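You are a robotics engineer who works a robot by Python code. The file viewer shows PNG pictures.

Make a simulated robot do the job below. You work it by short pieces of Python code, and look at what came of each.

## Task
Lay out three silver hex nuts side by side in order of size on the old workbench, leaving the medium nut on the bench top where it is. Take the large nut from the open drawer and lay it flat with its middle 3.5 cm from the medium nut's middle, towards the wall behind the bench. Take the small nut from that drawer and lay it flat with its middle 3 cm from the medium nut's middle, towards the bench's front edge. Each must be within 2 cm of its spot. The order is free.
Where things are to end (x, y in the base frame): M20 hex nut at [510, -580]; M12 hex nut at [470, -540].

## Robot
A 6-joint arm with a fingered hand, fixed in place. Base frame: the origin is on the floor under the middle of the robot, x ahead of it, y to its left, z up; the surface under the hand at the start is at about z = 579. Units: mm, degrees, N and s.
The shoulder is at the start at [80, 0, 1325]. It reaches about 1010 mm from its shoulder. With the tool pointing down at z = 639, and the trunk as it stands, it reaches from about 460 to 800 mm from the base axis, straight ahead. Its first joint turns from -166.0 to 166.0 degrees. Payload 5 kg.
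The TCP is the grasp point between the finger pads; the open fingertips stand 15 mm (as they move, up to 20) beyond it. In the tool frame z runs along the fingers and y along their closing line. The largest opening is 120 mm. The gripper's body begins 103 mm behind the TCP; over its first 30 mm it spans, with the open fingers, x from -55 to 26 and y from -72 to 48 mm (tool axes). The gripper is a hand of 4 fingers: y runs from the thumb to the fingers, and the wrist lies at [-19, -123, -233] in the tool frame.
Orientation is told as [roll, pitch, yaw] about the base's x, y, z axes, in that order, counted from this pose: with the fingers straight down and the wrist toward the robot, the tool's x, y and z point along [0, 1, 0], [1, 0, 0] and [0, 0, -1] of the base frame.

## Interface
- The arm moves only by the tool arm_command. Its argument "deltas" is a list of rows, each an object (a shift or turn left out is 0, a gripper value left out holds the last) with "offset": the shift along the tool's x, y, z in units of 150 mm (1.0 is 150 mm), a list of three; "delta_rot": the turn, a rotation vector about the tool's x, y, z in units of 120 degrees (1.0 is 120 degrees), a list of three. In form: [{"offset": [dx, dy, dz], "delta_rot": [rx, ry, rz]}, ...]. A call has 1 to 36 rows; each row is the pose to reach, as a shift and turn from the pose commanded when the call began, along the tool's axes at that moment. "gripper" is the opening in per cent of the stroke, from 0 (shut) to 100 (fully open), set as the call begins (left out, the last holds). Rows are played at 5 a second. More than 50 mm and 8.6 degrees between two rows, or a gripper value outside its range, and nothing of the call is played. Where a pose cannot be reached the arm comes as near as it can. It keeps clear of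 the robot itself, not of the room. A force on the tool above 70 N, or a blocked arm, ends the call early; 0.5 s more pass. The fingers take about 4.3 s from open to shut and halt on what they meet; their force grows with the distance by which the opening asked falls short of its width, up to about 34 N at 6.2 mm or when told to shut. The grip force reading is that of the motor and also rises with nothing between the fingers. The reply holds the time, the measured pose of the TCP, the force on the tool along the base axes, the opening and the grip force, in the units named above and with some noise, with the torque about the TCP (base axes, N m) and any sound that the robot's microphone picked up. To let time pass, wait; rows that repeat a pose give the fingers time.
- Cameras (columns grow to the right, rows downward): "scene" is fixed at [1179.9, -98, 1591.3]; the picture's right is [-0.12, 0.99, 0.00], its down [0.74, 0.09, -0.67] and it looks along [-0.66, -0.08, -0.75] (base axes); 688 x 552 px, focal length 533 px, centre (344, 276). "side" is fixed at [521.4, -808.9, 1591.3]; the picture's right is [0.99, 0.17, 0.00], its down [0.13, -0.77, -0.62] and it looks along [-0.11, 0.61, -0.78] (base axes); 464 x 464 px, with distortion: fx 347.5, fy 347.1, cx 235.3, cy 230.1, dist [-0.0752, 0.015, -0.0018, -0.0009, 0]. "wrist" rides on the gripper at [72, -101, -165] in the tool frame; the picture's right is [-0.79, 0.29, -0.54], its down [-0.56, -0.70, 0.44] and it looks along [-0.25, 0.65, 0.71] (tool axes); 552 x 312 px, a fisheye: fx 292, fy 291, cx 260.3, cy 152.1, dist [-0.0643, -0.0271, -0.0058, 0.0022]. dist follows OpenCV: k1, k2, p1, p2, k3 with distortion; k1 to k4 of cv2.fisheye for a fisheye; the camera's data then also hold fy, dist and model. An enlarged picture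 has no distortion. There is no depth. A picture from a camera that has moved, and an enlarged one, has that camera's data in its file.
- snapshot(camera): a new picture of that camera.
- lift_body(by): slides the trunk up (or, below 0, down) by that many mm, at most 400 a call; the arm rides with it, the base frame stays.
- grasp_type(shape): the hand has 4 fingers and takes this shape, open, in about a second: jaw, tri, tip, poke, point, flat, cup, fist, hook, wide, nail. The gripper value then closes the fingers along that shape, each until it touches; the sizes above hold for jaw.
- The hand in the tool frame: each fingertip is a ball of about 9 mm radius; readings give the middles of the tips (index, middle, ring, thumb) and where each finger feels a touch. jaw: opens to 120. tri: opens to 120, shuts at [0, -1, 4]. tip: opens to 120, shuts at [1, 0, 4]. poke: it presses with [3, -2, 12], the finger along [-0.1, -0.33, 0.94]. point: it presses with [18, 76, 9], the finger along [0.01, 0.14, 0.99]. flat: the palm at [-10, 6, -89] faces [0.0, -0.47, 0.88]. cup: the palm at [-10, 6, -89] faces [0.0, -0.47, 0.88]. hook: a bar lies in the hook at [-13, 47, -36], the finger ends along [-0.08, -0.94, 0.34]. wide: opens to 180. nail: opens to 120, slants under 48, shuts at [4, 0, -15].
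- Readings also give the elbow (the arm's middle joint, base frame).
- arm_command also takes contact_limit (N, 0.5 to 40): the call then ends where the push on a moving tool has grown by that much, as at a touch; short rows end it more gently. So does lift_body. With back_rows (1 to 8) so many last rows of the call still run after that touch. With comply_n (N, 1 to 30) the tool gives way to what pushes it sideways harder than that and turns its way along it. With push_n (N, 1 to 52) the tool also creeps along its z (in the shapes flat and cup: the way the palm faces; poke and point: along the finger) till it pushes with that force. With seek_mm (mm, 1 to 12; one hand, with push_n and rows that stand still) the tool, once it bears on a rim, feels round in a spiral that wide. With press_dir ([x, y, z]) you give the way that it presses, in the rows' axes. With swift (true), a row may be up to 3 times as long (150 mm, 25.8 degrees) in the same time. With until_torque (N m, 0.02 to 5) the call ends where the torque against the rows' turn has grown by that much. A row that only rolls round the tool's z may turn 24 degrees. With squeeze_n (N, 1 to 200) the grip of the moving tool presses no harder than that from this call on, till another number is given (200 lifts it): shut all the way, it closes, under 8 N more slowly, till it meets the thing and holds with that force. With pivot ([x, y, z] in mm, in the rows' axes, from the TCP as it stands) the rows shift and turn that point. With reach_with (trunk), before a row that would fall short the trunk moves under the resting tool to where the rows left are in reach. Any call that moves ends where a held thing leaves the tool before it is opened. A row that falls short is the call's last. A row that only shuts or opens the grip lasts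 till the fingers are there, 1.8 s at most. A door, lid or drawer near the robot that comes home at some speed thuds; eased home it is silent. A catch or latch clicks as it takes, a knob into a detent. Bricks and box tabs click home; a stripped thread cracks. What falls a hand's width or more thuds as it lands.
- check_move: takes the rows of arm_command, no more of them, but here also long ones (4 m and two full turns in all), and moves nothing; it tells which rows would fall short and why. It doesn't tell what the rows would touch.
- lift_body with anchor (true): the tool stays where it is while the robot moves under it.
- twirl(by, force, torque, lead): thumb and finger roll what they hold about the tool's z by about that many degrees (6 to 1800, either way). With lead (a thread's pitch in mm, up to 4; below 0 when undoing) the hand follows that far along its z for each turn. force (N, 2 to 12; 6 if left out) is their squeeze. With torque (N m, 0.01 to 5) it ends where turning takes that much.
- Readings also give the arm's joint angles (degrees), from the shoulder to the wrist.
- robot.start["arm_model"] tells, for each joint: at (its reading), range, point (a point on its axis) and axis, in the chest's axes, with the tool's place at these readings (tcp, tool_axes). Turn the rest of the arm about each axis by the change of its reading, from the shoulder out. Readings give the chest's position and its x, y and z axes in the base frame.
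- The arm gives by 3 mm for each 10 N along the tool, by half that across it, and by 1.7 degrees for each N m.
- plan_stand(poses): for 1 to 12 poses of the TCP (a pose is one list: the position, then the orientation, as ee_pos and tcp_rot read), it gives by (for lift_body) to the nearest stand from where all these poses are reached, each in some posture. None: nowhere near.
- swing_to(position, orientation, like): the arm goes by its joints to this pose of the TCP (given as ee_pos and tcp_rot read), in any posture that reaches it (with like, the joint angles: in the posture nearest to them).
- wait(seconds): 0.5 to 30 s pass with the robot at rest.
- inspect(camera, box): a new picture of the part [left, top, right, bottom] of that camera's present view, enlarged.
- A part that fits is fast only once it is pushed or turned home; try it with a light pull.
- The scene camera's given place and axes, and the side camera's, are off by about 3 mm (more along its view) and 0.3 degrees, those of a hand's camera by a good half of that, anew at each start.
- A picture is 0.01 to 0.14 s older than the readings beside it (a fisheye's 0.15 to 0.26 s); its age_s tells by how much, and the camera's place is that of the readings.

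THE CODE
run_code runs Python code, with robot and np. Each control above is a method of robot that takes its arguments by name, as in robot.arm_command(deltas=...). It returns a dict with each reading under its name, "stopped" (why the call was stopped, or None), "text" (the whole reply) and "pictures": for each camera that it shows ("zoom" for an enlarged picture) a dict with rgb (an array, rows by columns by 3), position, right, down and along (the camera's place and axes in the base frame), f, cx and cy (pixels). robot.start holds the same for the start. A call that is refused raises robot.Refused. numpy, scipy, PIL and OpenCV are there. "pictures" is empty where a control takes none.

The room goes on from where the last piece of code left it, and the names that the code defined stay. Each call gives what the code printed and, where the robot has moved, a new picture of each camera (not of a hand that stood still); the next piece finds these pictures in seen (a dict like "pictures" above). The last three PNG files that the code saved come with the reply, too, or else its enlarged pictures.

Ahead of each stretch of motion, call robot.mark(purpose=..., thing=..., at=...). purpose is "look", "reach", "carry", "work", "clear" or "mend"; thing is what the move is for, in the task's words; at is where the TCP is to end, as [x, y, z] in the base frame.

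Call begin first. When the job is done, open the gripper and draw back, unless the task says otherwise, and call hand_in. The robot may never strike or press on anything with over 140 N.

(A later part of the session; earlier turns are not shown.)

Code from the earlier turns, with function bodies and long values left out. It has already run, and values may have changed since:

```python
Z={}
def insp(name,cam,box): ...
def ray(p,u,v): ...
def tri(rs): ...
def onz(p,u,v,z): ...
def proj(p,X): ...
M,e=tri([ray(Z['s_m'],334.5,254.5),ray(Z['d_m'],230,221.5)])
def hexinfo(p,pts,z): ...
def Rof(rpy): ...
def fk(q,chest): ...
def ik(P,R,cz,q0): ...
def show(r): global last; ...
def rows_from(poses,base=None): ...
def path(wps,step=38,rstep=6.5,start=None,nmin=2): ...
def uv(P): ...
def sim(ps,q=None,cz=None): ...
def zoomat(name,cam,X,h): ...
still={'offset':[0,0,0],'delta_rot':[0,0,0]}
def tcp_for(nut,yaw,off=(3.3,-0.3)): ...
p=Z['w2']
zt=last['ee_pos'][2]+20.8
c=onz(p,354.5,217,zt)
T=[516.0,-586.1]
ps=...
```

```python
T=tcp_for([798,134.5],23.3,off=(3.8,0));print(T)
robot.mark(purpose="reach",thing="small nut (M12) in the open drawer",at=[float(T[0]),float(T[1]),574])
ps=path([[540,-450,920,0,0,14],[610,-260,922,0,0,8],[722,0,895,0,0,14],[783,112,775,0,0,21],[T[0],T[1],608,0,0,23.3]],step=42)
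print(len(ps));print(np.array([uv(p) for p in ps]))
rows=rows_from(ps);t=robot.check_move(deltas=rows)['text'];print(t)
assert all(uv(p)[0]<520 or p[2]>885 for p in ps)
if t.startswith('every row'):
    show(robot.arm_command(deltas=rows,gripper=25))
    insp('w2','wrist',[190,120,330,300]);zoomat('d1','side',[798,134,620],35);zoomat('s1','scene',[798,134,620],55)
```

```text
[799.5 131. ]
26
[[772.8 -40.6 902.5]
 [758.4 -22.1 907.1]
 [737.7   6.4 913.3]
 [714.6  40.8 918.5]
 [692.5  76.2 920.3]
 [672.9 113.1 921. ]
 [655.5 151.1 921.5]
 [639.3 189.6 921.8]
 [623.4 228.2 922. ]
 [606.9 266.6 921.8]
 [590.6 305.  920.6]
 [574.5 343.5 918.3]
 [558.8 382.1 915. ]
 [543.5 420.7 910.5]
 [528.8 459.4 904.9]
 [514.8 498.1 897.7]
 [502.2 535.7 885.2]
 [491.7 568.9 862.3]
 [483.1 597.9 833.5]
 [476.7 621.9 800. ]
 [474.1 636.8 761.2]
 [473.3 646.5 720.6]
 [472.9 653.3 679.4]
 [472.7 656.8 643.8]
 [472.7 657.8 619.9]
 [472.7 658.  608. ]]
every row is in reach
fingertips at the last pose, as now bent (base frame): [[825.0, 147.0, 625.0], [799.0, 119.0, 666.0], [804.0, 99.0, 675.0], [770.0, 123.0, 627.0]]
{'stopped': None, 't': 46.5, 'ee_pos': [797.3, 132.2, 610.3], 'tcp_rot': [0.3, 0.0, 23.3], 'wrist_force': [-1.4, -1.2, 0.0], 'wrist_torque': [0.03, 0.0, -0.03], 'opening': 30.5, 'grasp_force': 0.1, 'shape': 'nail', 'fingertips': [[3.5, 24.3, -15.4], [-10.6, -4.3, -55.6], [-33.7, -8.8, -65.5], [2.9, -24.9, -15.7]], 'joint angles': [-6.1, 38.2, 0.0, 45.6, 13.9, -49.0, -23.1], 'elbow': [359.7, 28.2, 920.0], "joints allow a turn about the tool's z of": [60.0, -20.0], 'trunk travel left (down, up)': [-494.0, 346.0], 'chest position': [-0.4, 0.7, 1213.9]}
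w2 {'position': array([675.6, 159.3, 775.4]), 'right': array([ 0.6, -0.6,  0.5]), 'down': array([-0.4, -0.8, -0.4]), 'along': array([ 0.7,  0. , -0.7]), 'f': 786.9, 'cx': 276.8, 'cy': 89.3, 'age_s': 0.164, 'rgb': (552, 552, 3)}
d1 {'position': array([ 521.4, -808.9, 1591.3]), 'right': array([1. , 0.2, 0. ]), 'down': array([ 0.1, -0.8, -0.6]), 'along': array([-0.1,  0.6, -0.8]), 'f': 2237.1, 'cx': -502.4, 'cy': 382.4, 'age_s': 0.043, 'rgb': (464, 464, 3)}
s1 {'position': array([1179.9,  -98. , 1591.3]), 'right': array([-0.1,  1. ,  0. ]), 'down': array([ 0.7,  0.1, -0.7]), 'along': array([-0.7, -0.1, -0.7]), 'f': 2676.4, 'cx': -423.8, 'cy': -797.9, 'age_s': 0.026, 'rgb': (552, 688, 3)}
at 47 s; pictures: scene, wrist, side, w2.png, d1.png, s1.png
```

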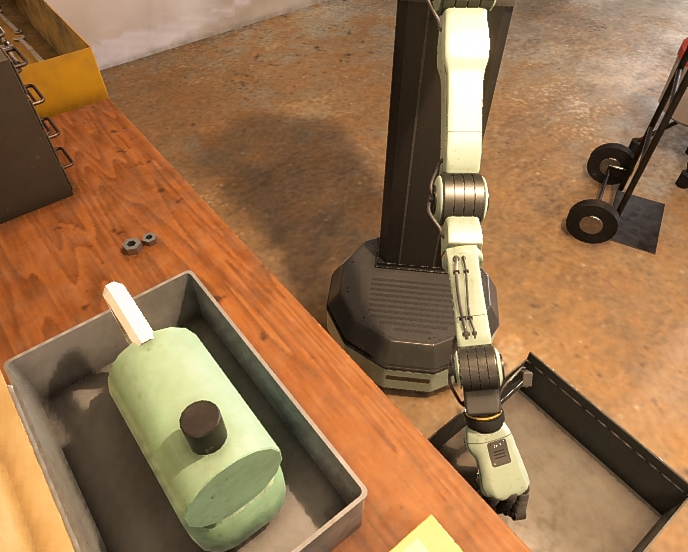

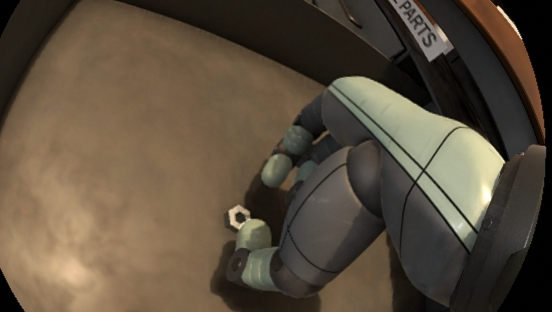

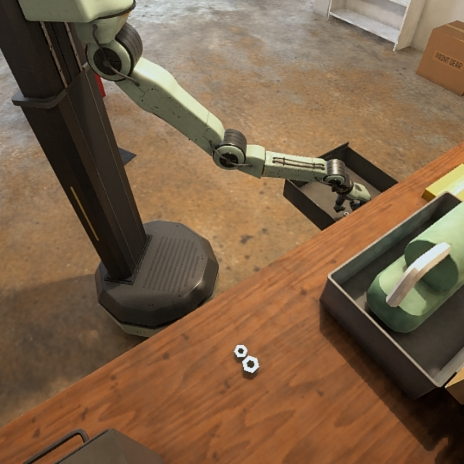

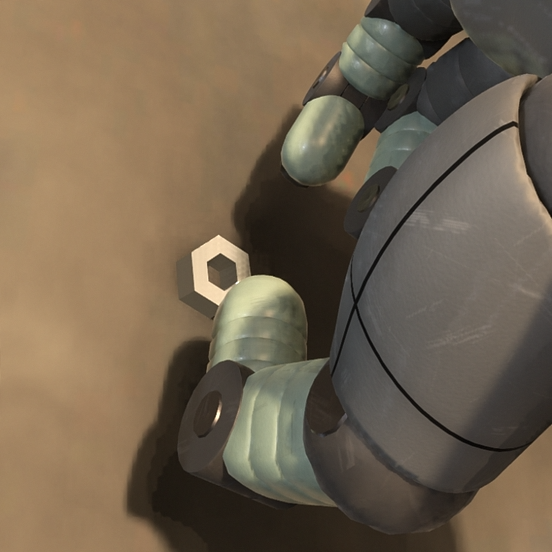

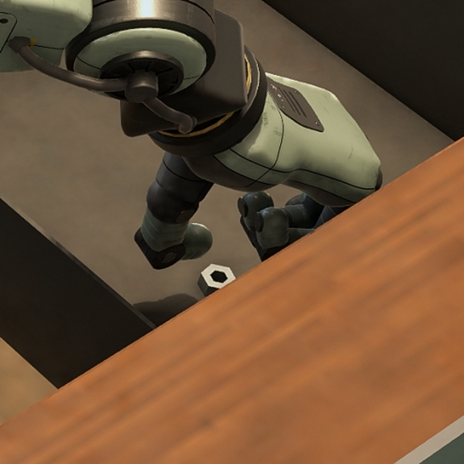

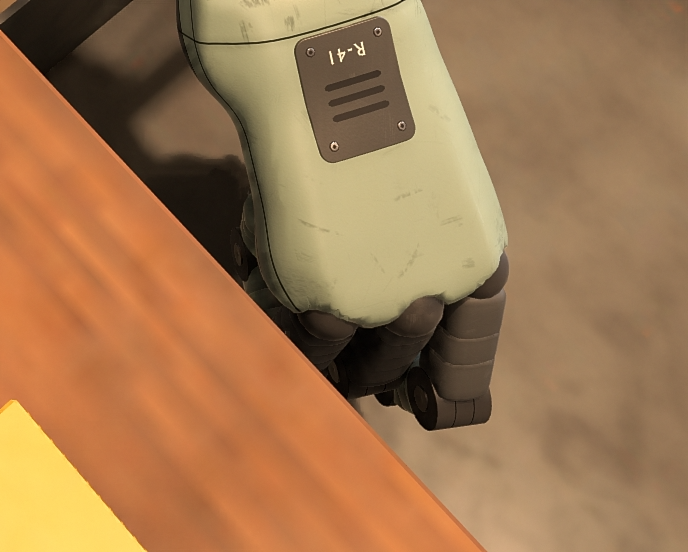

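```python
N=onz(Z['w2'],221.5,271,589);print(N)
V=np.array([onz(Z['w2'],u,v,589) for u,v in[(194,290),(191,252),(219,235),(247,254)]]);print((V[0]+V[3])/2,np.degrees(np.arctan2(*(V[3]-V[0])[[1,0]])))
T=tcp_for((N+(V[0]+V[3])/2)/2,23.3,off=(3.4,1.0));print(T)
assert np.linalg.norm(T-np.array(last['ee_pos'][:2]))<5
ps=[[T[0],T[1],z,0,0,23.3] for z in(603,593,584,578,575.5)]
show(robot.arm_command(deltas=rows_from(ps)))
for k in range(2):
    if last['wrist_force'][2]>1.8:break
    show(robot.arm_command(deltas=[still]*4,push_n=3))
insp('g1','wrist',[220,150,310,250])
if np.linalg.norm(T-np.array(last['ee_pos'][:2]))<2.5:
    show(robot.arm_command(deltas=[still]*6,push_n=3,gripper=0,squeeze_n=5))
g0=insp('g0','wrist',[220,150,310,250])
```

```text
[797.9 135.4 589. ]
[797.8 135.3 589. ] -7.367857432063331
[798.3 131.8]
{'stopped': None, 't': 47.9, 'ee_pos': [798.8, 130.7, 575.1], 'tcp_rot': [-0.3, 0.2, 23.3], 'wrist_force': [0.2, 0.7, -0.1], 'wrist_torque': [0.04, 0.01, 0.0], 'opening': 30.5, 'grasp_force': 0.1, 'shape': 'nail', 'fingertips': [[3.5, 24.3, -15.4], [-10.6, -4.3, -55.6], [-33.7, -8.8, -65.5], [2.9, -24.9, -15.7]], 'joint angles': [-6.2, 42.0, 0.0, 32.4, 15.7, -39.8, -26.2], 'elbow': [380.7, 33.3, 937.6], "joints allow a turn about the tool's z of": [50.0, -10.0], 'trunk travel left (down, up)': [-494.0, 346.0], 'chest position': [-0.4, 0.7, 1213.9]}
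{'stopped': None, 't': 49.0, 'ee_pos': [799.9, 132.2, 573.3], 'tcp_rot': [-0.3, 0.0, 23.5], 'wrist_force': [1.1, 0.3, 3.3], 'mean force': [0.21, -0.2, 1.23], 'wrist_torque': [0.03, -0.06, 0.01], 'opening': 30.2, 'grasp_force': 0.0, 'shape': 'nail', 'fingertips': [[3.5, 24.3, -15.4], [-10.6, -4.3, -55.6], [-33.7, -8.8, -65.5], [2.9, -24.9, -15.7]], 'touch': [[9.5, 18.8, -5.6], None, None, None], 'joint angles': [-6.2, 42.6, 0.0, 30.7, 16.2, -38.6, -26.8], 'elbow': [380.6, 33.9, 939.5], "joints allow a turn about the tool's z of": [50.0, -10.0], 'trunk travel left (down, up)': [-494.0, 346.0], 'chest position': [-0.6, 0.7, 1214.0]}
g1 {'position': array([677.6, 159.8, 738.2]), 'right': array([ 0.6, -0.6,  0.5]), 'down': array([-0.4, -0.8, -0.4]), 'along': array([ 0.7,  0. , -0.7]), 'f': 1513.3, 'cx': 249.3, 'cy': 11.2, 'age_s': 0.165, 'rgb': (552, 552, 3)}
{'stopped': None, 't': 51.2, 'ee_pos': [799.4, 132.3, 573.1], 'tcp_rot': [-0.3, 0.1, 23.5], 'wrist_force': [-0.1, 0.8, 2.8], 'mean force': [0.27, 0.24, 2.66], 'wrist_torque': [0.04, -0.03, -0.02], 'opening': 14.1, 'grasp_force': 5.4, 'shape': 'nail', 'fingertips': [[5.2, 14.9, -15.0], [-10.8, -2.6, -67.0], [-33.4, -7.5, -76.1], [3.4, -19.3, -17.3]], 'touch': [[4.9, 9.7, -9.6], None, None, [2.9, -11.3, -16.2]], 'joint angles': [-6.2, 42.5, 0.0, 30.7, 16.2, -38.7, -26.8], 'elbow': [380.6, 33.9, 939.5], "joints allow a turn about the tool's z of": [50.0, -10.0], 'trunk travel left (down, up)': [-494.0, 346.0], 'chest position': [-0.7, 0.7, 1213.9]}
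g0 {'position': array([677.2, 159.9, 738.1]), 'right': array([ 0.6, -0.6,  0.5]), 'down': array([-0.4, -0.8, -0.4]), 'along': array([ 0.7,  0. , -0.7]), 'f': 1513.3, 'cx': 249.3, 'cy': 11.2, 'age_s': 0.155, 'rgb': (552, 552, 3)}
at 51 s; pictures: scene, wrist, side, g1.png, g0.png
```

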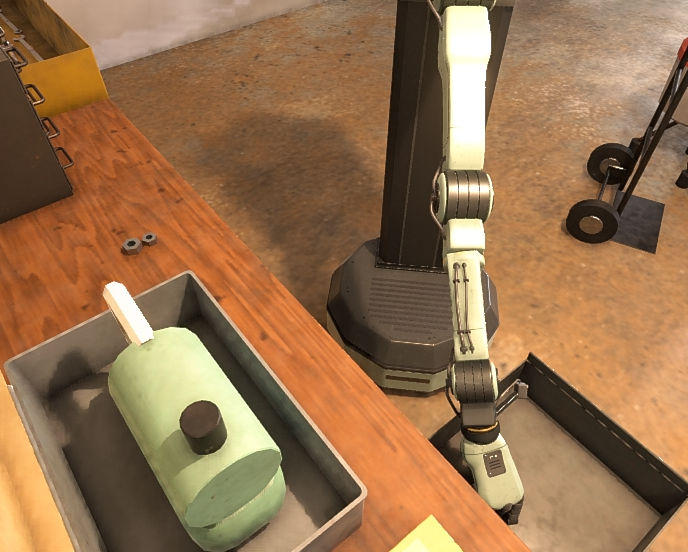

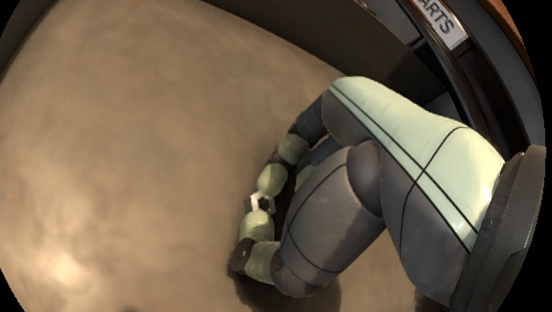

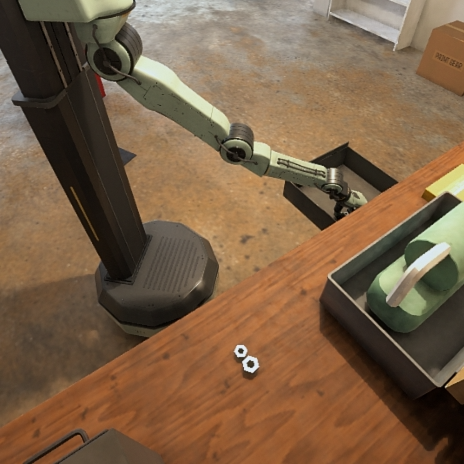

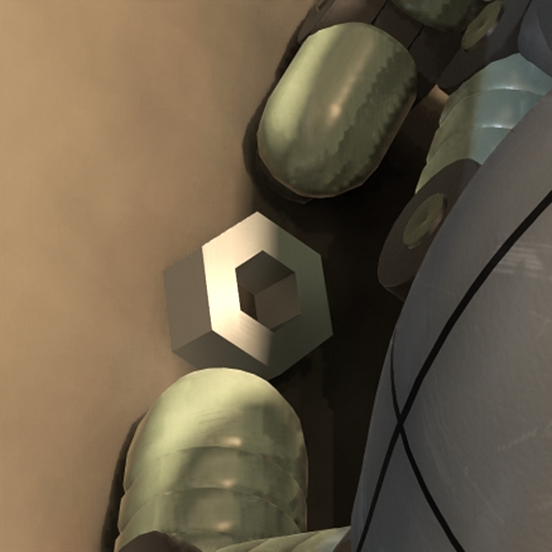

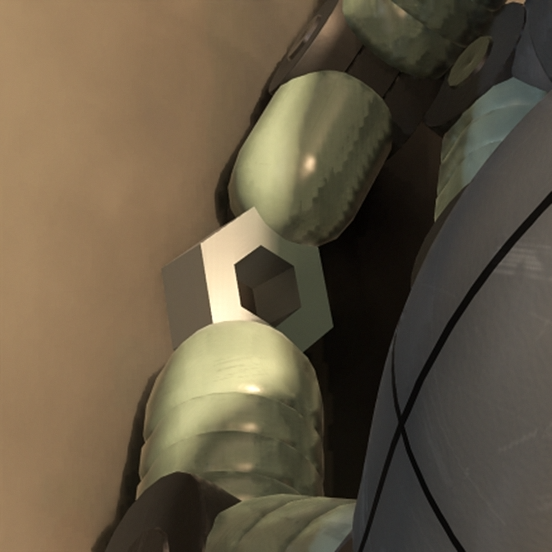

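```python
robot.mark(purpose="carry",thing="small nut (M12)",at=[472,-541,855])
P=last['ee_pos']
dz=np.cumsum([8]*5+[11,14,16,16,16,14,10,5])
ps=[[P[0],P[1],P[2]+d]+last['tcp_rot'] for d in dz]
show(robot.arm_command(deltas=rows_from(ps),squeeze_n=5))
g1=insp('g1','wrist',[220,150,310,250])
```

```text
{'stopped': None, 't': 54.1, 'ee_pos': [798.4, 131.0, 714.1], 'tcp_rot': [-0.3, 0.1, 23.5], 'wrist_force': [0.5, -0.9, 0.1], 'wrist_torque': [0.01, -0.01, 0.03], 'opening': 12.6, 'grasp_force': 5.2, 'shape': 'nail', 'fingertips': [[5.4, 14.2, -14.1], [-10.8, -2.6, -67.0], [-32.7, -6.5, -76.4], [3.4, -19.3, -17.3]], 'touch': [[3.7, 7.1, -14.0], None, None, [4.2, -11.2, -16.4]], 'joint angles': [-6.1, 37.1, 0.0, 65.0, 10.9, -66.8, -18.5], 'elbow': [356.6, 28.6, 912.6], "joints allow a turn about the tool's z of": [90.0, -40.0], 'trunk travel left (down, up)': [-494.0, 346.0], 'chest position': [-0.3, 0.7, 1213.9]}
g1 {'position': array([677.1, 159.5, 878.6]), 'right': array([ 0.6, -0.6,  0.5]), 'down': array([-0.4, -0.8, -0.4]), 'along': array([ 0.7,  0. , -0.7]), 'f': 1513.3, 'cx': 249.3, 'cy': 11.2, 'age_s': 0.174, 'rgb': (552, 552, 3)}
at 54 s; pictures: scene, wrist, side, g1.png
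```

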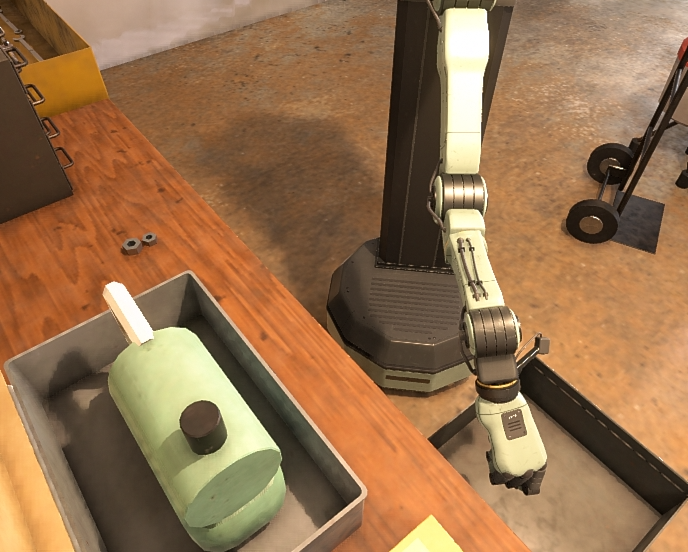

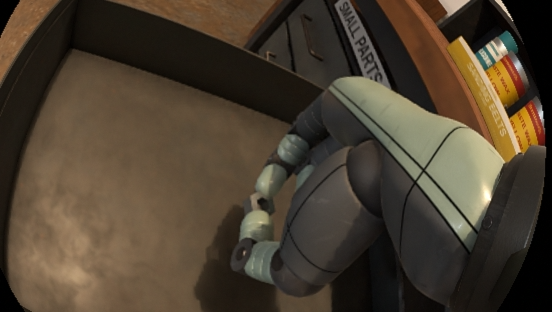

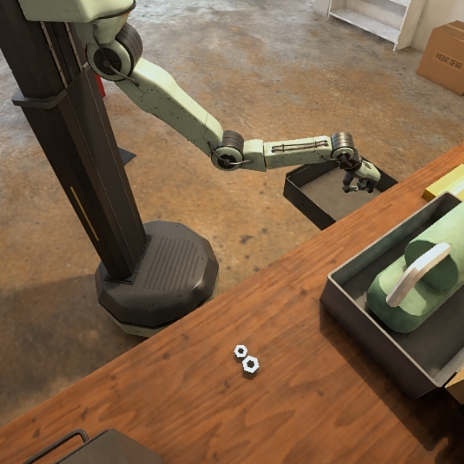

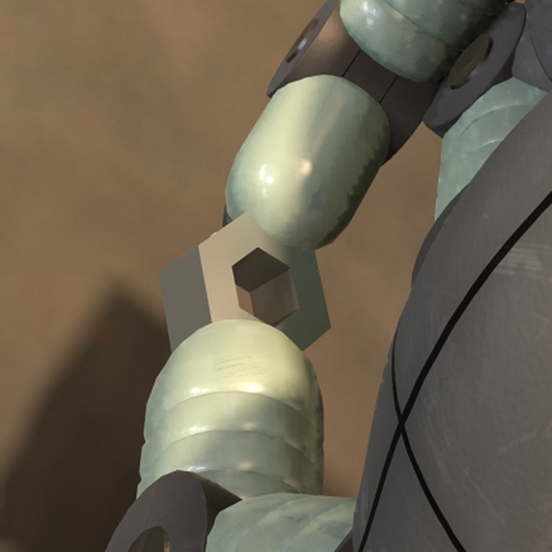

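```python
pc=path([[790,90,865,0,0,18],[780,-65,908,0,0,11],[700,-200,906,0,0,9],[602,-315,904,0,0,11],[522,-445,900,0,0,18],[472.5,-540,882,0,0,27]],step=27)
print(len(pc));sim(pc[::3])
assert all(uv(p)[0]<515 or p[2]>880 for p in pc)
rows=rows_from(pc);t=robot.check_move(deltas=rows)['text'];print(t)
if t.startswith('every row'):
    show(robot.arm_command(deltas=rows,squeeze_n=5))
    insp('w2','wrist',[190,120,330,300]);zoomat('d1','side',[485,-555,880],50);zoomat('s1','scene',[485,-555,880],45)
```

```text
36
[798.1 130.9 721.7  -0.3   0.1  23.3] uv [471.8 656.9] q [ -6.1  37.2  66.3  10.8 -68.2 -18.1] 0.0 el [230.4 272.1 913.2]
[795.4 123.7 786.2  -0.1   0.   21.6] uv [475.  649.9] q [ -5.7  38.6  74.8   9.6 -77.7 -14.9] 0.0 el [236.3 276.4 919.9]
[790.6  94.3 860.1  -0.    0.   18.4] uv [492.4 625.7] q [ -3.5  41.4  82.7   8.9 -88.1 -12.3] 0.0 el [254.1 280.1 934.4]
[786.1  23.4 894.7   0.    0.   14.2] uv [539.3 572.4] q [  2.5  42.8  86.6   9.9 -93.5 -12.8] 0.0 el [281.4 262.8 941.9]
[781.1 -55.5 907.8   0.    0.   11.2] uv [591.5 513. ] q [  9.6  43.9  86.9  12.4 -95.6 -15.6] 0.0 el [309.3 236.4 947.7]
[ 752.4 -129.4  907.3    0.     0.     9.7] uv [623.6 440.5] q [ 17.   42.4  90.1  15.8 -98.2 -19.5] 0.0 el [324.  198.9 939.5]
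[ 704.5 -193.8  906.1    0.     0.     9. ] uv [635.2 361.1] q [  24.6   39.7   95.4   19.9 -102.3  -23.6] 0.0 el [328.2 157.4 925.5]
[ 653.2 -255.4  905.1    0.     0.     9.6] uv [642.5 281.3] q [  32.9   38.    98.7   25.  -106.1  -28.8] 0.0 el [331.7 115.3 917.3]
[ 601.  -316.3  904.     0.     0.    11. ] uv [648.7 201.3] q [  41.6   37.7   99.1   30.5 -109.4  -35.2] 0.0 el [335.8  73.1 915.8]
[ 557.3 -383.6  902.4    0.     0.    14. ] uv [665.4 122.8] q [  50.    40.2   93.6   35.5 -111.3  -44.1] 0.0 el [347.8  31.1 928.1]
[ 517.4 -453.2  899.4    0.     0.    18.6] uv [686.3  45.4] q [  57.4   45.    83.1   39.1 -112.2  -55.6] 0.0 el [364.4 -10.9 953.5]
[ 482.4 -519.9  887.     0.     0.    24.8] uv [708.7 -26.6] q [  63.1   51.7   66.8   40.2 -111.2  -70.4] 0.0 el [383.1 -50.1 992.1]
every row is in reach
fingertips at the last pose, as now bent (base frame): [[482.0, -529.0, 894.0], [474.0, -551.0, 946.0], [481.0, -572.0, 955.0], [453.0, -545.0, 896.0]]
{'stopped': None, 't': 61.8, 'ee_pos': [471.7, -538.0, 879.4], 'tcp_rot': [0.1, -0.1, 26.8], 'wrist_force': [-0.1, -0.1, 0.2], 'wrist_torque': [0.01, 0.0, -0.03], 'opening': 12.6, 'grasp_force': 4.7, 'shape': 'nail', 'fingertips': [[5.2, 14.2, -15.0], [-10.8, -2.6, -67.0], [-32.7, -6.5, -76.4], [3.4, -19.3, -17.3]], 'touch': [[4.2, 7.0, -14.6], None, None, [2.6, -10.7, -15.9]], 'joint angles': [64.6, 53.9, 0.0, 60.6, 39.9, -110.3, -75.7], 'elbow': [230.0, -316.3, 1005.3], "joints allow a turn about the tool's z of": [160.0, -30.0], 'trunk travel left (down, up)': [-494.0, 346.0], 'chest position': [-0.3, 0.5, 1213.9]}
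w2 {'position': array([ 348.9, -519.9, 1044.8]), 'right': array([ 0.6, -0.6,  0.5]), 'down': array([-0.4, -0.8, -0.4]), 'along': array([ 0.7,  0.1, -0.7]), 'f': 786.9, 'cx': 276.8, 'cy': 89.3, 'age_s': 0.153, 'rgb': (552, 552, 3)}
d1 {'position': array([ 521.4, -808.9, 1591.3]), 'right': array([1. , 0.2, 0. ]), 'down': array([ 0.1, -0.8, -0.6]), 'along': array([-0.1,  0.6, -0.8]), 'f': 1556.2, 'cx': 219.2, 'cy': -296.6, 'age_s': 0.033, 'rgb': (464, 464, 3)}
s1 {'position': array([1179.9,  -98. , 1591.3]), 'right': array([-0.1,  1. ,  0. ]), 'down': array([ 0.7,  0.1, -0.7]), 'along': array([-0.7, -0.1, -0.7]), 'f': 3271.2, 'cx': 1527.7, 'cy': 539.7, 'age_s': 0.049, 'rgb': (552, 688, 3)}
at 62 s; pictures: scene, wrist, side, w2.png, d1.png, s1.png
```

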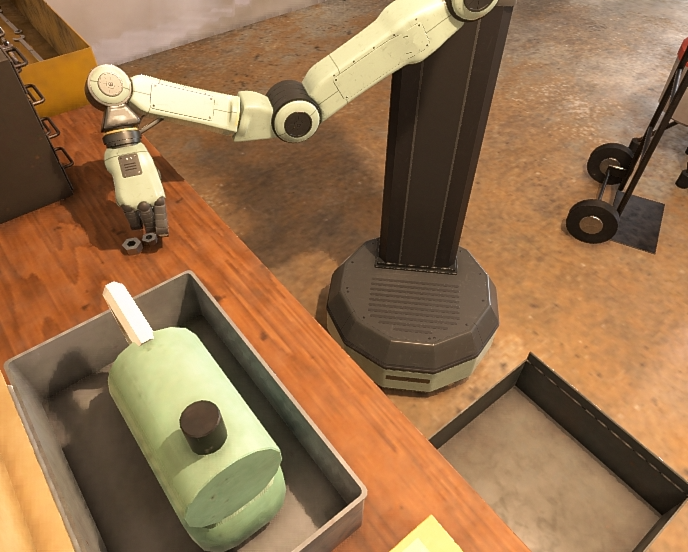

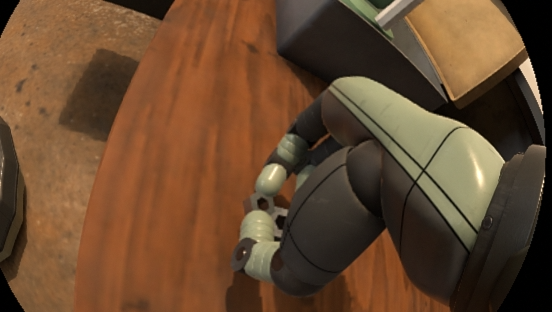

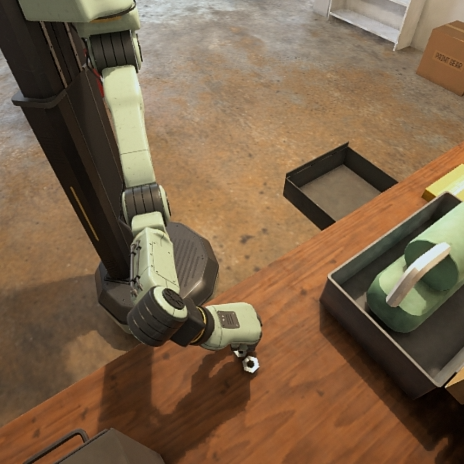

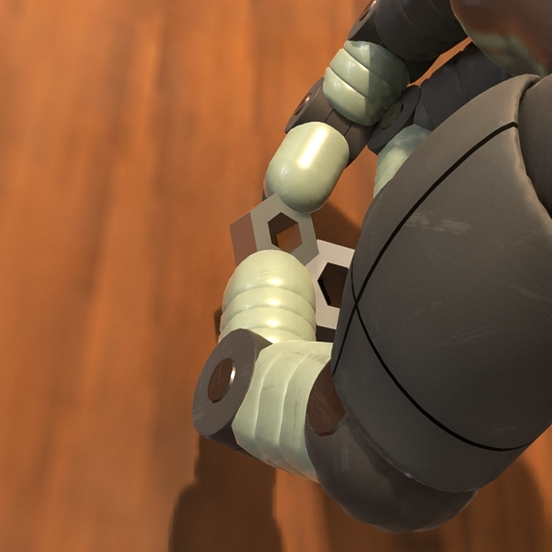

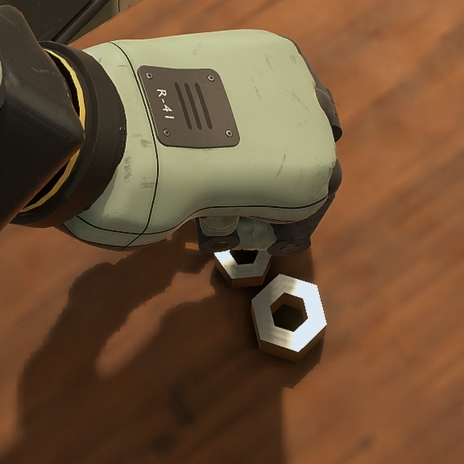

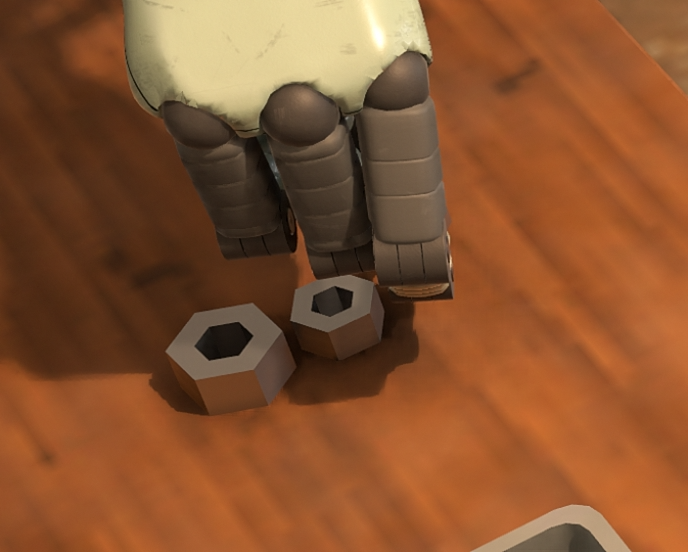

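```python
p=Z['w2'];P=np.array(last['ee_pos'])
c=onz(p,285,233,P[2]+15.7);print('held',c,Rof(last['tcp_rot']).T@(c-P))
Mw=np.array([492,-558.5,873.6])
print('medium hole vertices predicted',[proj(p,Mw+7*np.array([np.cos(a),np.sin(a),0])) for a in np.radians(14.2+60*np.arange(6))])
T=P[:2]+(Mw[:2]+np.array([-21.4,21.4])-c[:2]);print(T)
assert np.linalg.norm(T-P[:2])<5
ps=[[T[0],T[1],z,0,0,26.8] for z in(875,870,865,860.5,857.5,855.8,854.8,854.0)]
show(robot.arm_command(deltas=rows_from(ps),contact_limit=2.5,squeeze_n=5))
if last['stopped'] is None and last['wrist_force'][2]<1.3:
    show(robot.arm_command(deltas=[still]*3,push_n=2))
insp('w2','wrist',[190,120,330,300]);zoomat('s1','scene',[485,-555,880],45)
```

```text
held [ 469.1 -535.8  895.1] [  3.1  -1.3 -15.7]
medium hole vertices predicted [array([349.1, 265.6]), array([329.2, 259.9]), array([318.8, 278. ]), array([329.1, 302.4]), array([349.6, 307.6]), array([359.3, 289. ])]
[ 473.2 -539.3]
{'stopped': None, 't': 63.5, 'ee_pos': [473.2, -540.1, 854.6], 'tcp_rot': [0.1, -0.1, 26.8], 'wrist_force': [0.1, 0.4, -0.2], 'wrist_torque': [0.01, 0.01, 0.02], 'opening': 12.7, 'grasp_force': 5.1, 'shape': 'nail', 'fingertips': [[5.2, 14.2, -15.0], [-10.8, -2.6, -67.0], [-32.7, -6.5, -76.4], [3.4, -19.3, -17.3]], 'touch': [[3.4, 6.6, -14.2], None, None, [3.3, -10.3, -16.3]], 'joint angles': [64.5, 53.0, 0.0, 58.2, 39.1, -107.6, -77.9], 'elbow': [230.8, -317.7, 1002.9], "joints allow a turn about the tool's z of": [160.0, -30.0], 'trunk travel left (down, up)': [-494.0, 346.0], 'chest position': [-0.4, 0.5, 1213.9]}
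{'stopped': None, 't': 64.3, 'ee_pos': [473.3, -540.2, 854.3], 'tcp_rot': [0.1, -0.1, 26.8], 'wrist_force': [-0.6, 0.2, 2.4], 'mean force': [0.27, 0.03, 1.75], 'wrist_torque': [0.03, 0.0, 0.0], 'opening': 13.2, 'grasp_force': 4.6, 'shape': 'nail', 'fingertips': [[5.2, 14.2, -15.0], [-10.8, -2.6, -67.0], [-32.7, -6.5, -76.4], [3.4, -19.3, -17.3]], 'touch': [[3.1, 6.6, -11.3], None, None, [3.0, -11.2, -15.6]], 'joint angles': [64.6, 53.1, 0.0, 58.0, 39.1, -107.5, -78.0], 'elbow': [230.8, -317.7, 1002.9], "joints allow a turn about the tool's z of": [170.0, -30.0], 'trunk travel left (down, up)': [-494.0, 346.0], 'chest position': [-0.5, 0.6, 1213.9]}
w2 {'position': array([ 349.3, -520.2, 1018.3]), 'right': array([ 0.6, -0.6,  0.5]), 'down': array([-0.4, -0.8, -0.4]), 'along': array([ 0.7,  0.1, -0.7]), 'f': 786.9, 'cx': 276.8, 'cy': 89.3, 'age_s': 0.158, 'rgb': (552, 552, 3)}
s1 {'position': array([1179.9,  -98. , 1591.3]), 'right': array([-0.1,  1. ,  0. ]), 'down': array([ 0.7,  0.1, -0.7]), 'along': array([-0.7, -0.1, -0.7]), 'f': 3271.2, 'cx': 1527.7, 'cy': 539.7, 'age_s': 0.053, 'rgb': (552, 688, 3)}
at 64 s; pictures: scene, wrist, side, w2.png, s1.png
```

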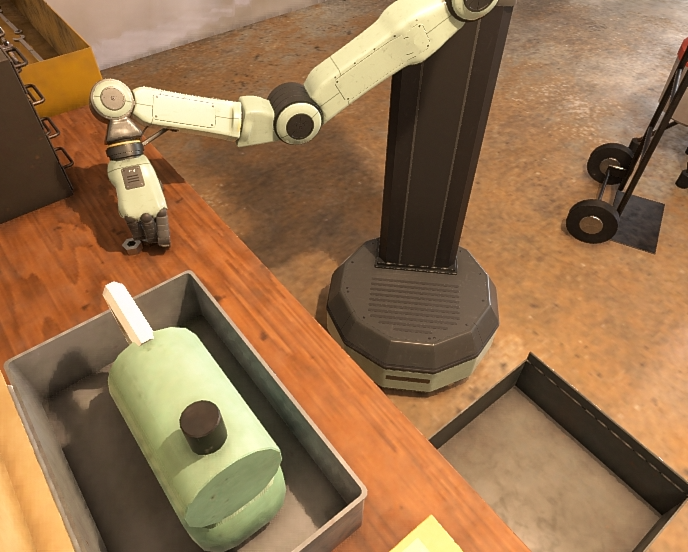

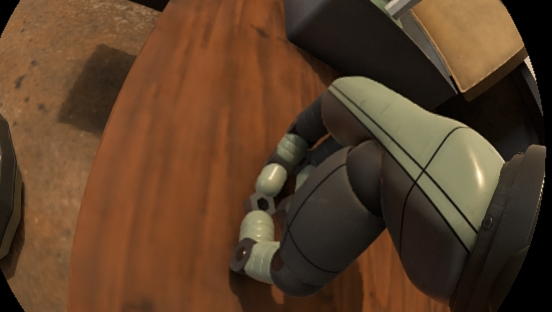

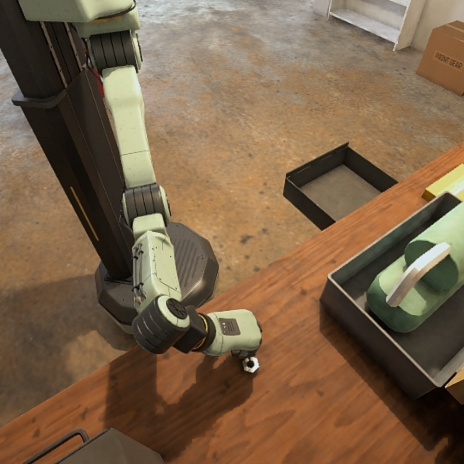

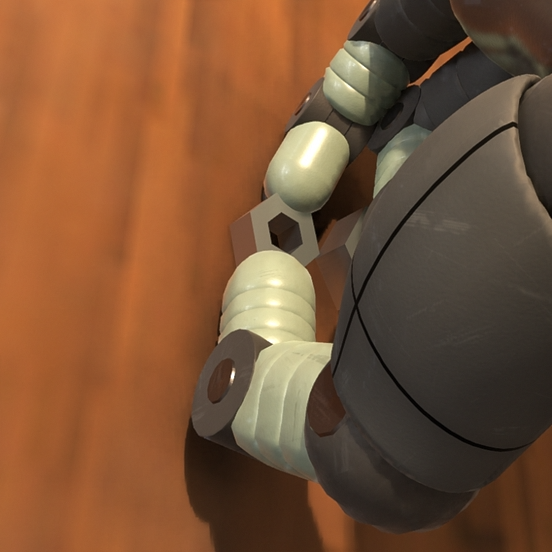

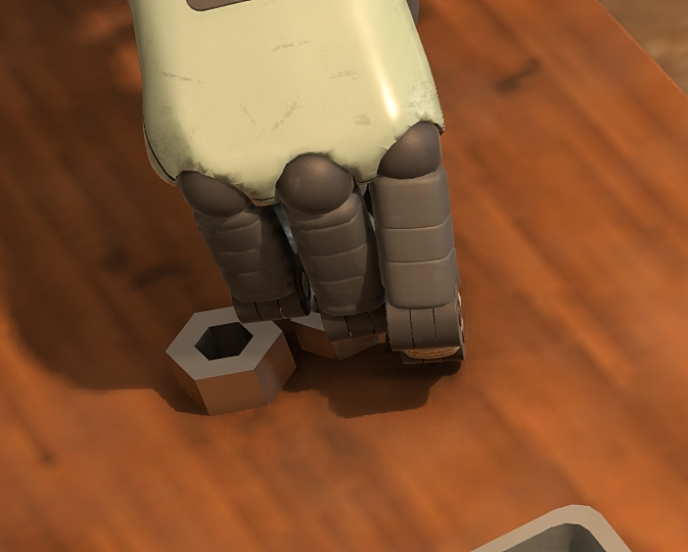

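```python
P=last['ee_pos']
wp=[[P[0],P[1],892,0,0,26],[480,-490,945,0,-3,5],[490,-410,985,0,-12,-15]]
ps=path(wp,step=30);sim(ps);print(robot.check_move(deltas=rows_from(ps))['text'])
```

```text
[ 473.3 -540.2  862.5    0.1   -0.1   26.8] uv [716.7 -47.3] q [  64.5   53.5   58.8   39.4 -108.4  -77.1] 0.0 el [ 386.6  -60.4 1002.8]
[ 473.3 -540.2  878.9    0.    -0.    26.5] uv [716.7 -47.3] q [  64.5   54.2   60.1   39.7 -109.8  -75.5] 0.0 el [ 389.2  -61.3 1007.4]
[ 473.6 -537.9  903.2    0.    -0.1   24.5] uv [715.2 -45.4] q [  64.5   54.6   63.5   40.4 -111.5  -71.4] 0.0 el [ 390.6  -61.7 1009.9]
[ 475.4 -524.5  920.4    0.    -0.8   18.3] uv [707.  -34.7] q [  64.2   51.9   72.2   41.  -112.1  -62.4] 0.0 el [381.5 -56.6 993.1]
[ 477.4 -509.5  931.7    0.    -1.7   12.2] uv [697.9 -22.7] q [  63.7   49.    80.3   40.9 -112.1  -54.1] 0.0 el [371.4 -50.  975.9]
[ 479.6 -493.1  942.8    0.    -2.8    6.1] uv [687.8  -9.6] q [  63.    46.2   88.1   40.1 -111.9  -46.1] 0.0 el [361.5 -42.5 960.2]
[ 482.1 -473.8  955.8    0.    -4.4    0.1] uv [675.9   5.8] q [  62.1   43.5   96.    39.  -111.7  -38.1] 0.0 el [351.3 -33.9 945.4]
[ 484.8 -452.   967.7    0.    -6.8   -5.7] uv [662.4  23.2] q [  60.9   40.6  104.1   37.5 -111.1  -30.6] 0.0 el [339.4 -24.  929.9]
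[ 487.3 -431.6  976.8    0.    -9.3  -10.4] uv [649.8  39.4] q [  59.6   37.8  111.    35.6 -110.3  -24.7] 0.0 el [327.8 -14.1 916.3]
[ 489.1 -417.4  982.4    0.   -11.1  -13.5] uv [641.   50.7] q [  58.5   36.   115.6   33.9 -109.7  -21. ] 0.0 el [319.5  -6.5 907.3]
[ 490. -410.  985.    0.  -12.  -15.] uv [636.4  56.6] q [  57.8   35.   117.8   32.9 -109.3  -19.2] 0.0 el [315.1  -2.4 902.8]
every row is in reach
fingertips at the last pose, as now bent (base frame): [[501.0, -408.0, 1001.0], [470.0, -416.0, 1049.0], [460.0, -436.0, 1057.0], [469.0, -402.0, 996.0]]
at 64 s; pictures: scene, wrist, side
```

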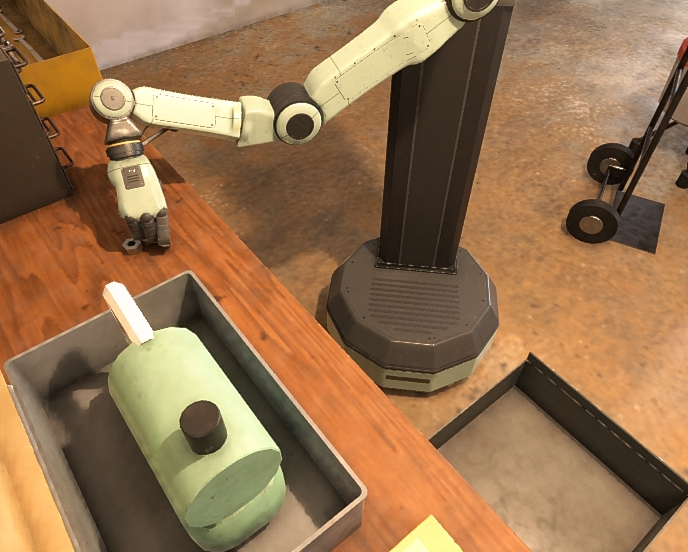

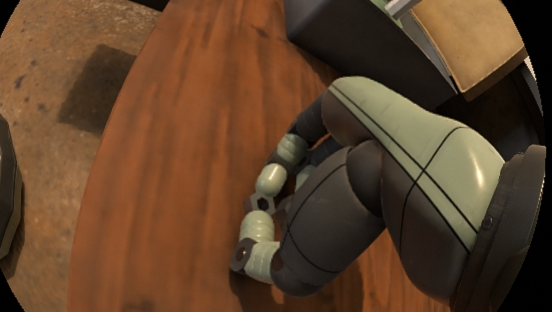

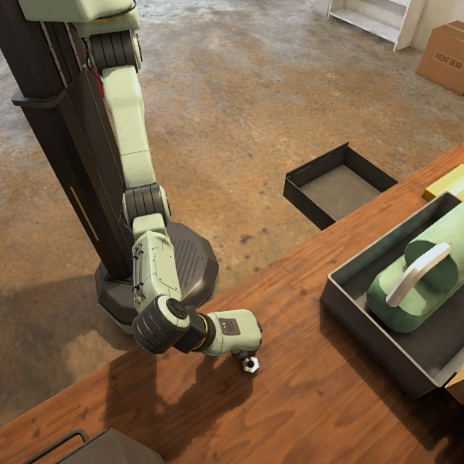

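```python
robot.mark(purpose="clear",thing="small nut (M12)",at=[490,-410,985])
show(robot.arm_command(deltas=[still],gripper=23))
if last['opening']>24:
    ps=path(wp,step=30)
    show(robot.arm_command(deltas=rows_from(ps),gripper=70))
zoomat('d1','side',[492,-562,872],32);zoomat('s1','scene',[492,-562,872],36)
```

```text
{'stopped': None, 't': 65.8, 'ee_pos': [472.9, -540.3, 854.5], 'tcp_rot': [0.1, -0.2, 26.8], 'wrist_force': [-1.1, -1.1, 2.8], 'mean force': [-0.27, -0.03, 2.2], 'wrist_torque': [0.06, -0.06, 0.0], 'opening': 32.9, 'grasp_force': 0.1, 'shape': 'nail', 'fingertips': [[3.5, 25.5, -15.3], [-10.9, -4.4, -57.0], [-33.6, -7.6, -65.8], [3.0, -25.0, -16.9]], 'touch': [[7.9, 20.5, -6.2], None, None, None], 'joint angles': [64.6, 53.1, 0.0, 58.0, 39.2, -107.5, -78.0], 'elbow': [230.8, -317.7, 1002.9], "joints allow a turn about the tool's z of": [170.0, -30.0], 'trunk travel left (down, up)': [-494.0, 346.0], 'chest position': [-0.7, 0.6, 1213.9]}
{'stopped': None, 't': 68.5, 'ee_pos': [489.7, -412.0, 982.4], 'tcp_rot': [-0.1, -11.8, -14.9], 'wrist_force': [-0.1, 0.3, -0.3], 'wrist_torque': [0.0, 0.01, 0.0], 'opening': 83.7, 'grasp_force': 0.0, 'shape': 'nail', 'fingertips': [[0.0, 50.9, 5.0], [-11.5, -4.1, -54.9], [-31.9, -9.1, -66.0], [-0.2, -52.1, 4.0]], 'joint angles': [57.8, 34.7, 0.0, 117.8, 32.7, -109.2, -19.7], 'elbow': [219.7, -223.8, 902.3], "joints allow a turn about the tool's z of": [60.0, -30.0], 'trunk travel left (down, up)': [-494.0, 346.0], 'chest position': [-0.4, 0.4, 1213.9]}
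d1 {'position': array([ 521.4, -808.9, 1591.3]), 'right': array([1. , 0.2, 0. ]), 'down': array([ 0.1, -0.8, -0.6]), 'along': array([-0.1,  0.6, -0.8]), 'f': 2428.5, 'cx': 190.7, 'cy': -625.9, 'age_s': 0.033, 'rgb': (464, 464, 3)}
s1 {'position': array([1179.9,  -98. , 1591.3]), 'right': array([-0.1,  1. ,  0. ]), 'down': array([ 0.7,  0.1, -0.7]), 'along': array([-0.7, -0.1, -0.7]), 'f': 4088.9, 'cx': 1854.3, 'cy': 567.3, 'age_s': 0.05, 'rgb': (552, 688, 3)}
at 68 s; pictures: scene, wrist, side, d1.png, s1.png
```

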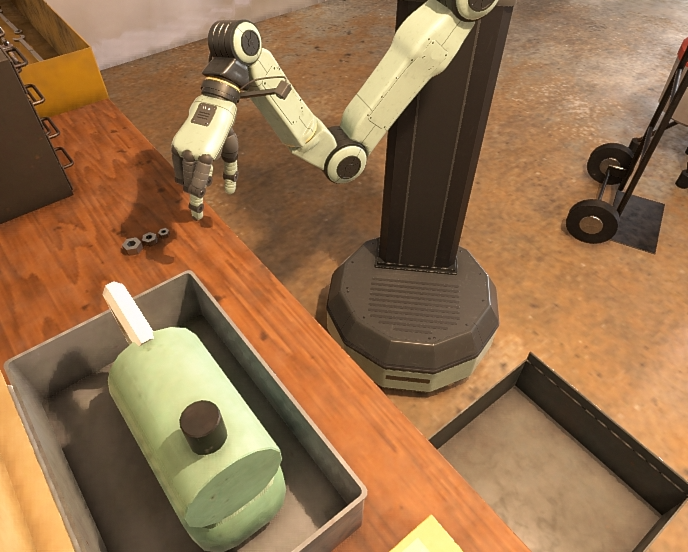

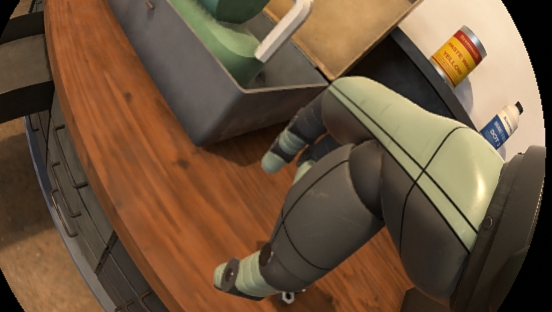

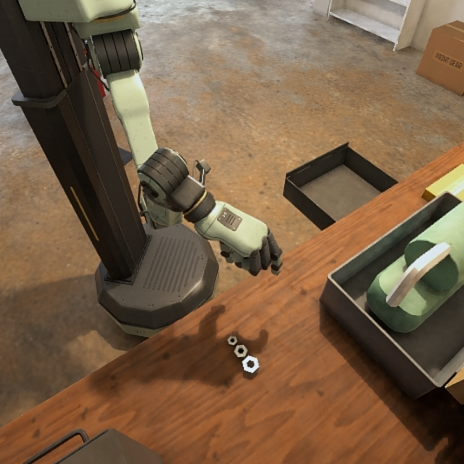

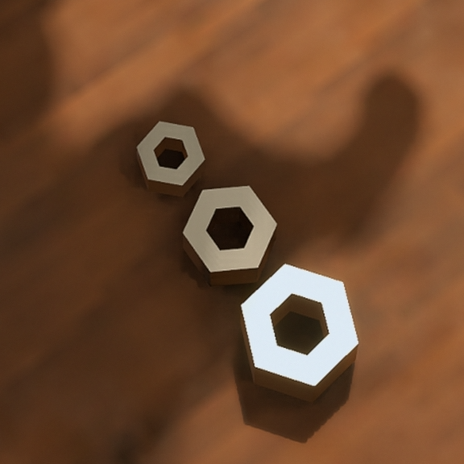

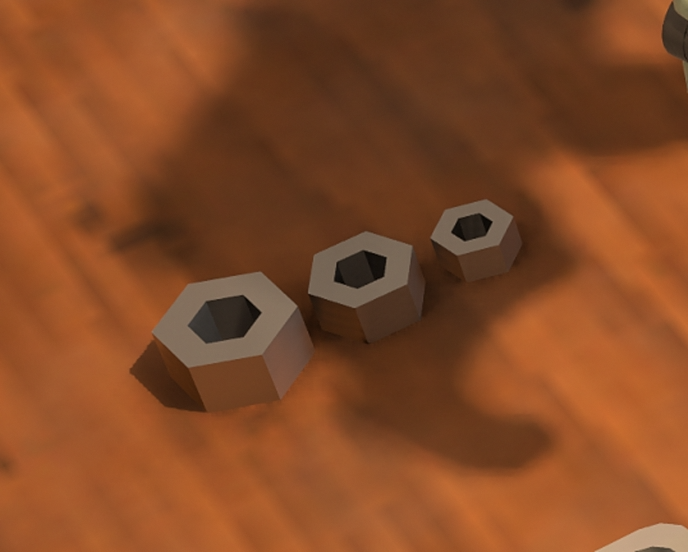

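```python
F={n:tri([ray(Z['s1'],*a),ray(Z['d1'],*b)])[0] for n,a,b in[('L',(225.5,318.5),(299.5,324)),('M',(361,269.5),(229.5,228)),('S',(472,226.5),(170.5,153.5))]}
print(F,'medium moved',np.linalg.norm(F['M']-M))
print('L-M',np.linalg.norm((F['L']-F['M'])[:2]),'S-M',np.linalg.norm((F['S']-F['M'])[:2]))
print('off given spots',np.linalg.norm(F['L'][:2]-[510,-580]),np.linalg.norm(F['S'][:2]-[470,-540]))
```

```text
{'L': array([ 514.2, -585.1,  877.8]), 'M': array([ 490. , -560.2,  874.3]), 'S': array([ 468.7, -539.8,  871.2])} medium moved 0.17567565384860992
L-M 34.68768871738182 S-M 29.532391599360636
off given spots 6.588664604876435 1.3561423727378343
at 68 s; pictures: none, as the robot has not moved
```

Request:
hand_in()

```text
Handed in.
```

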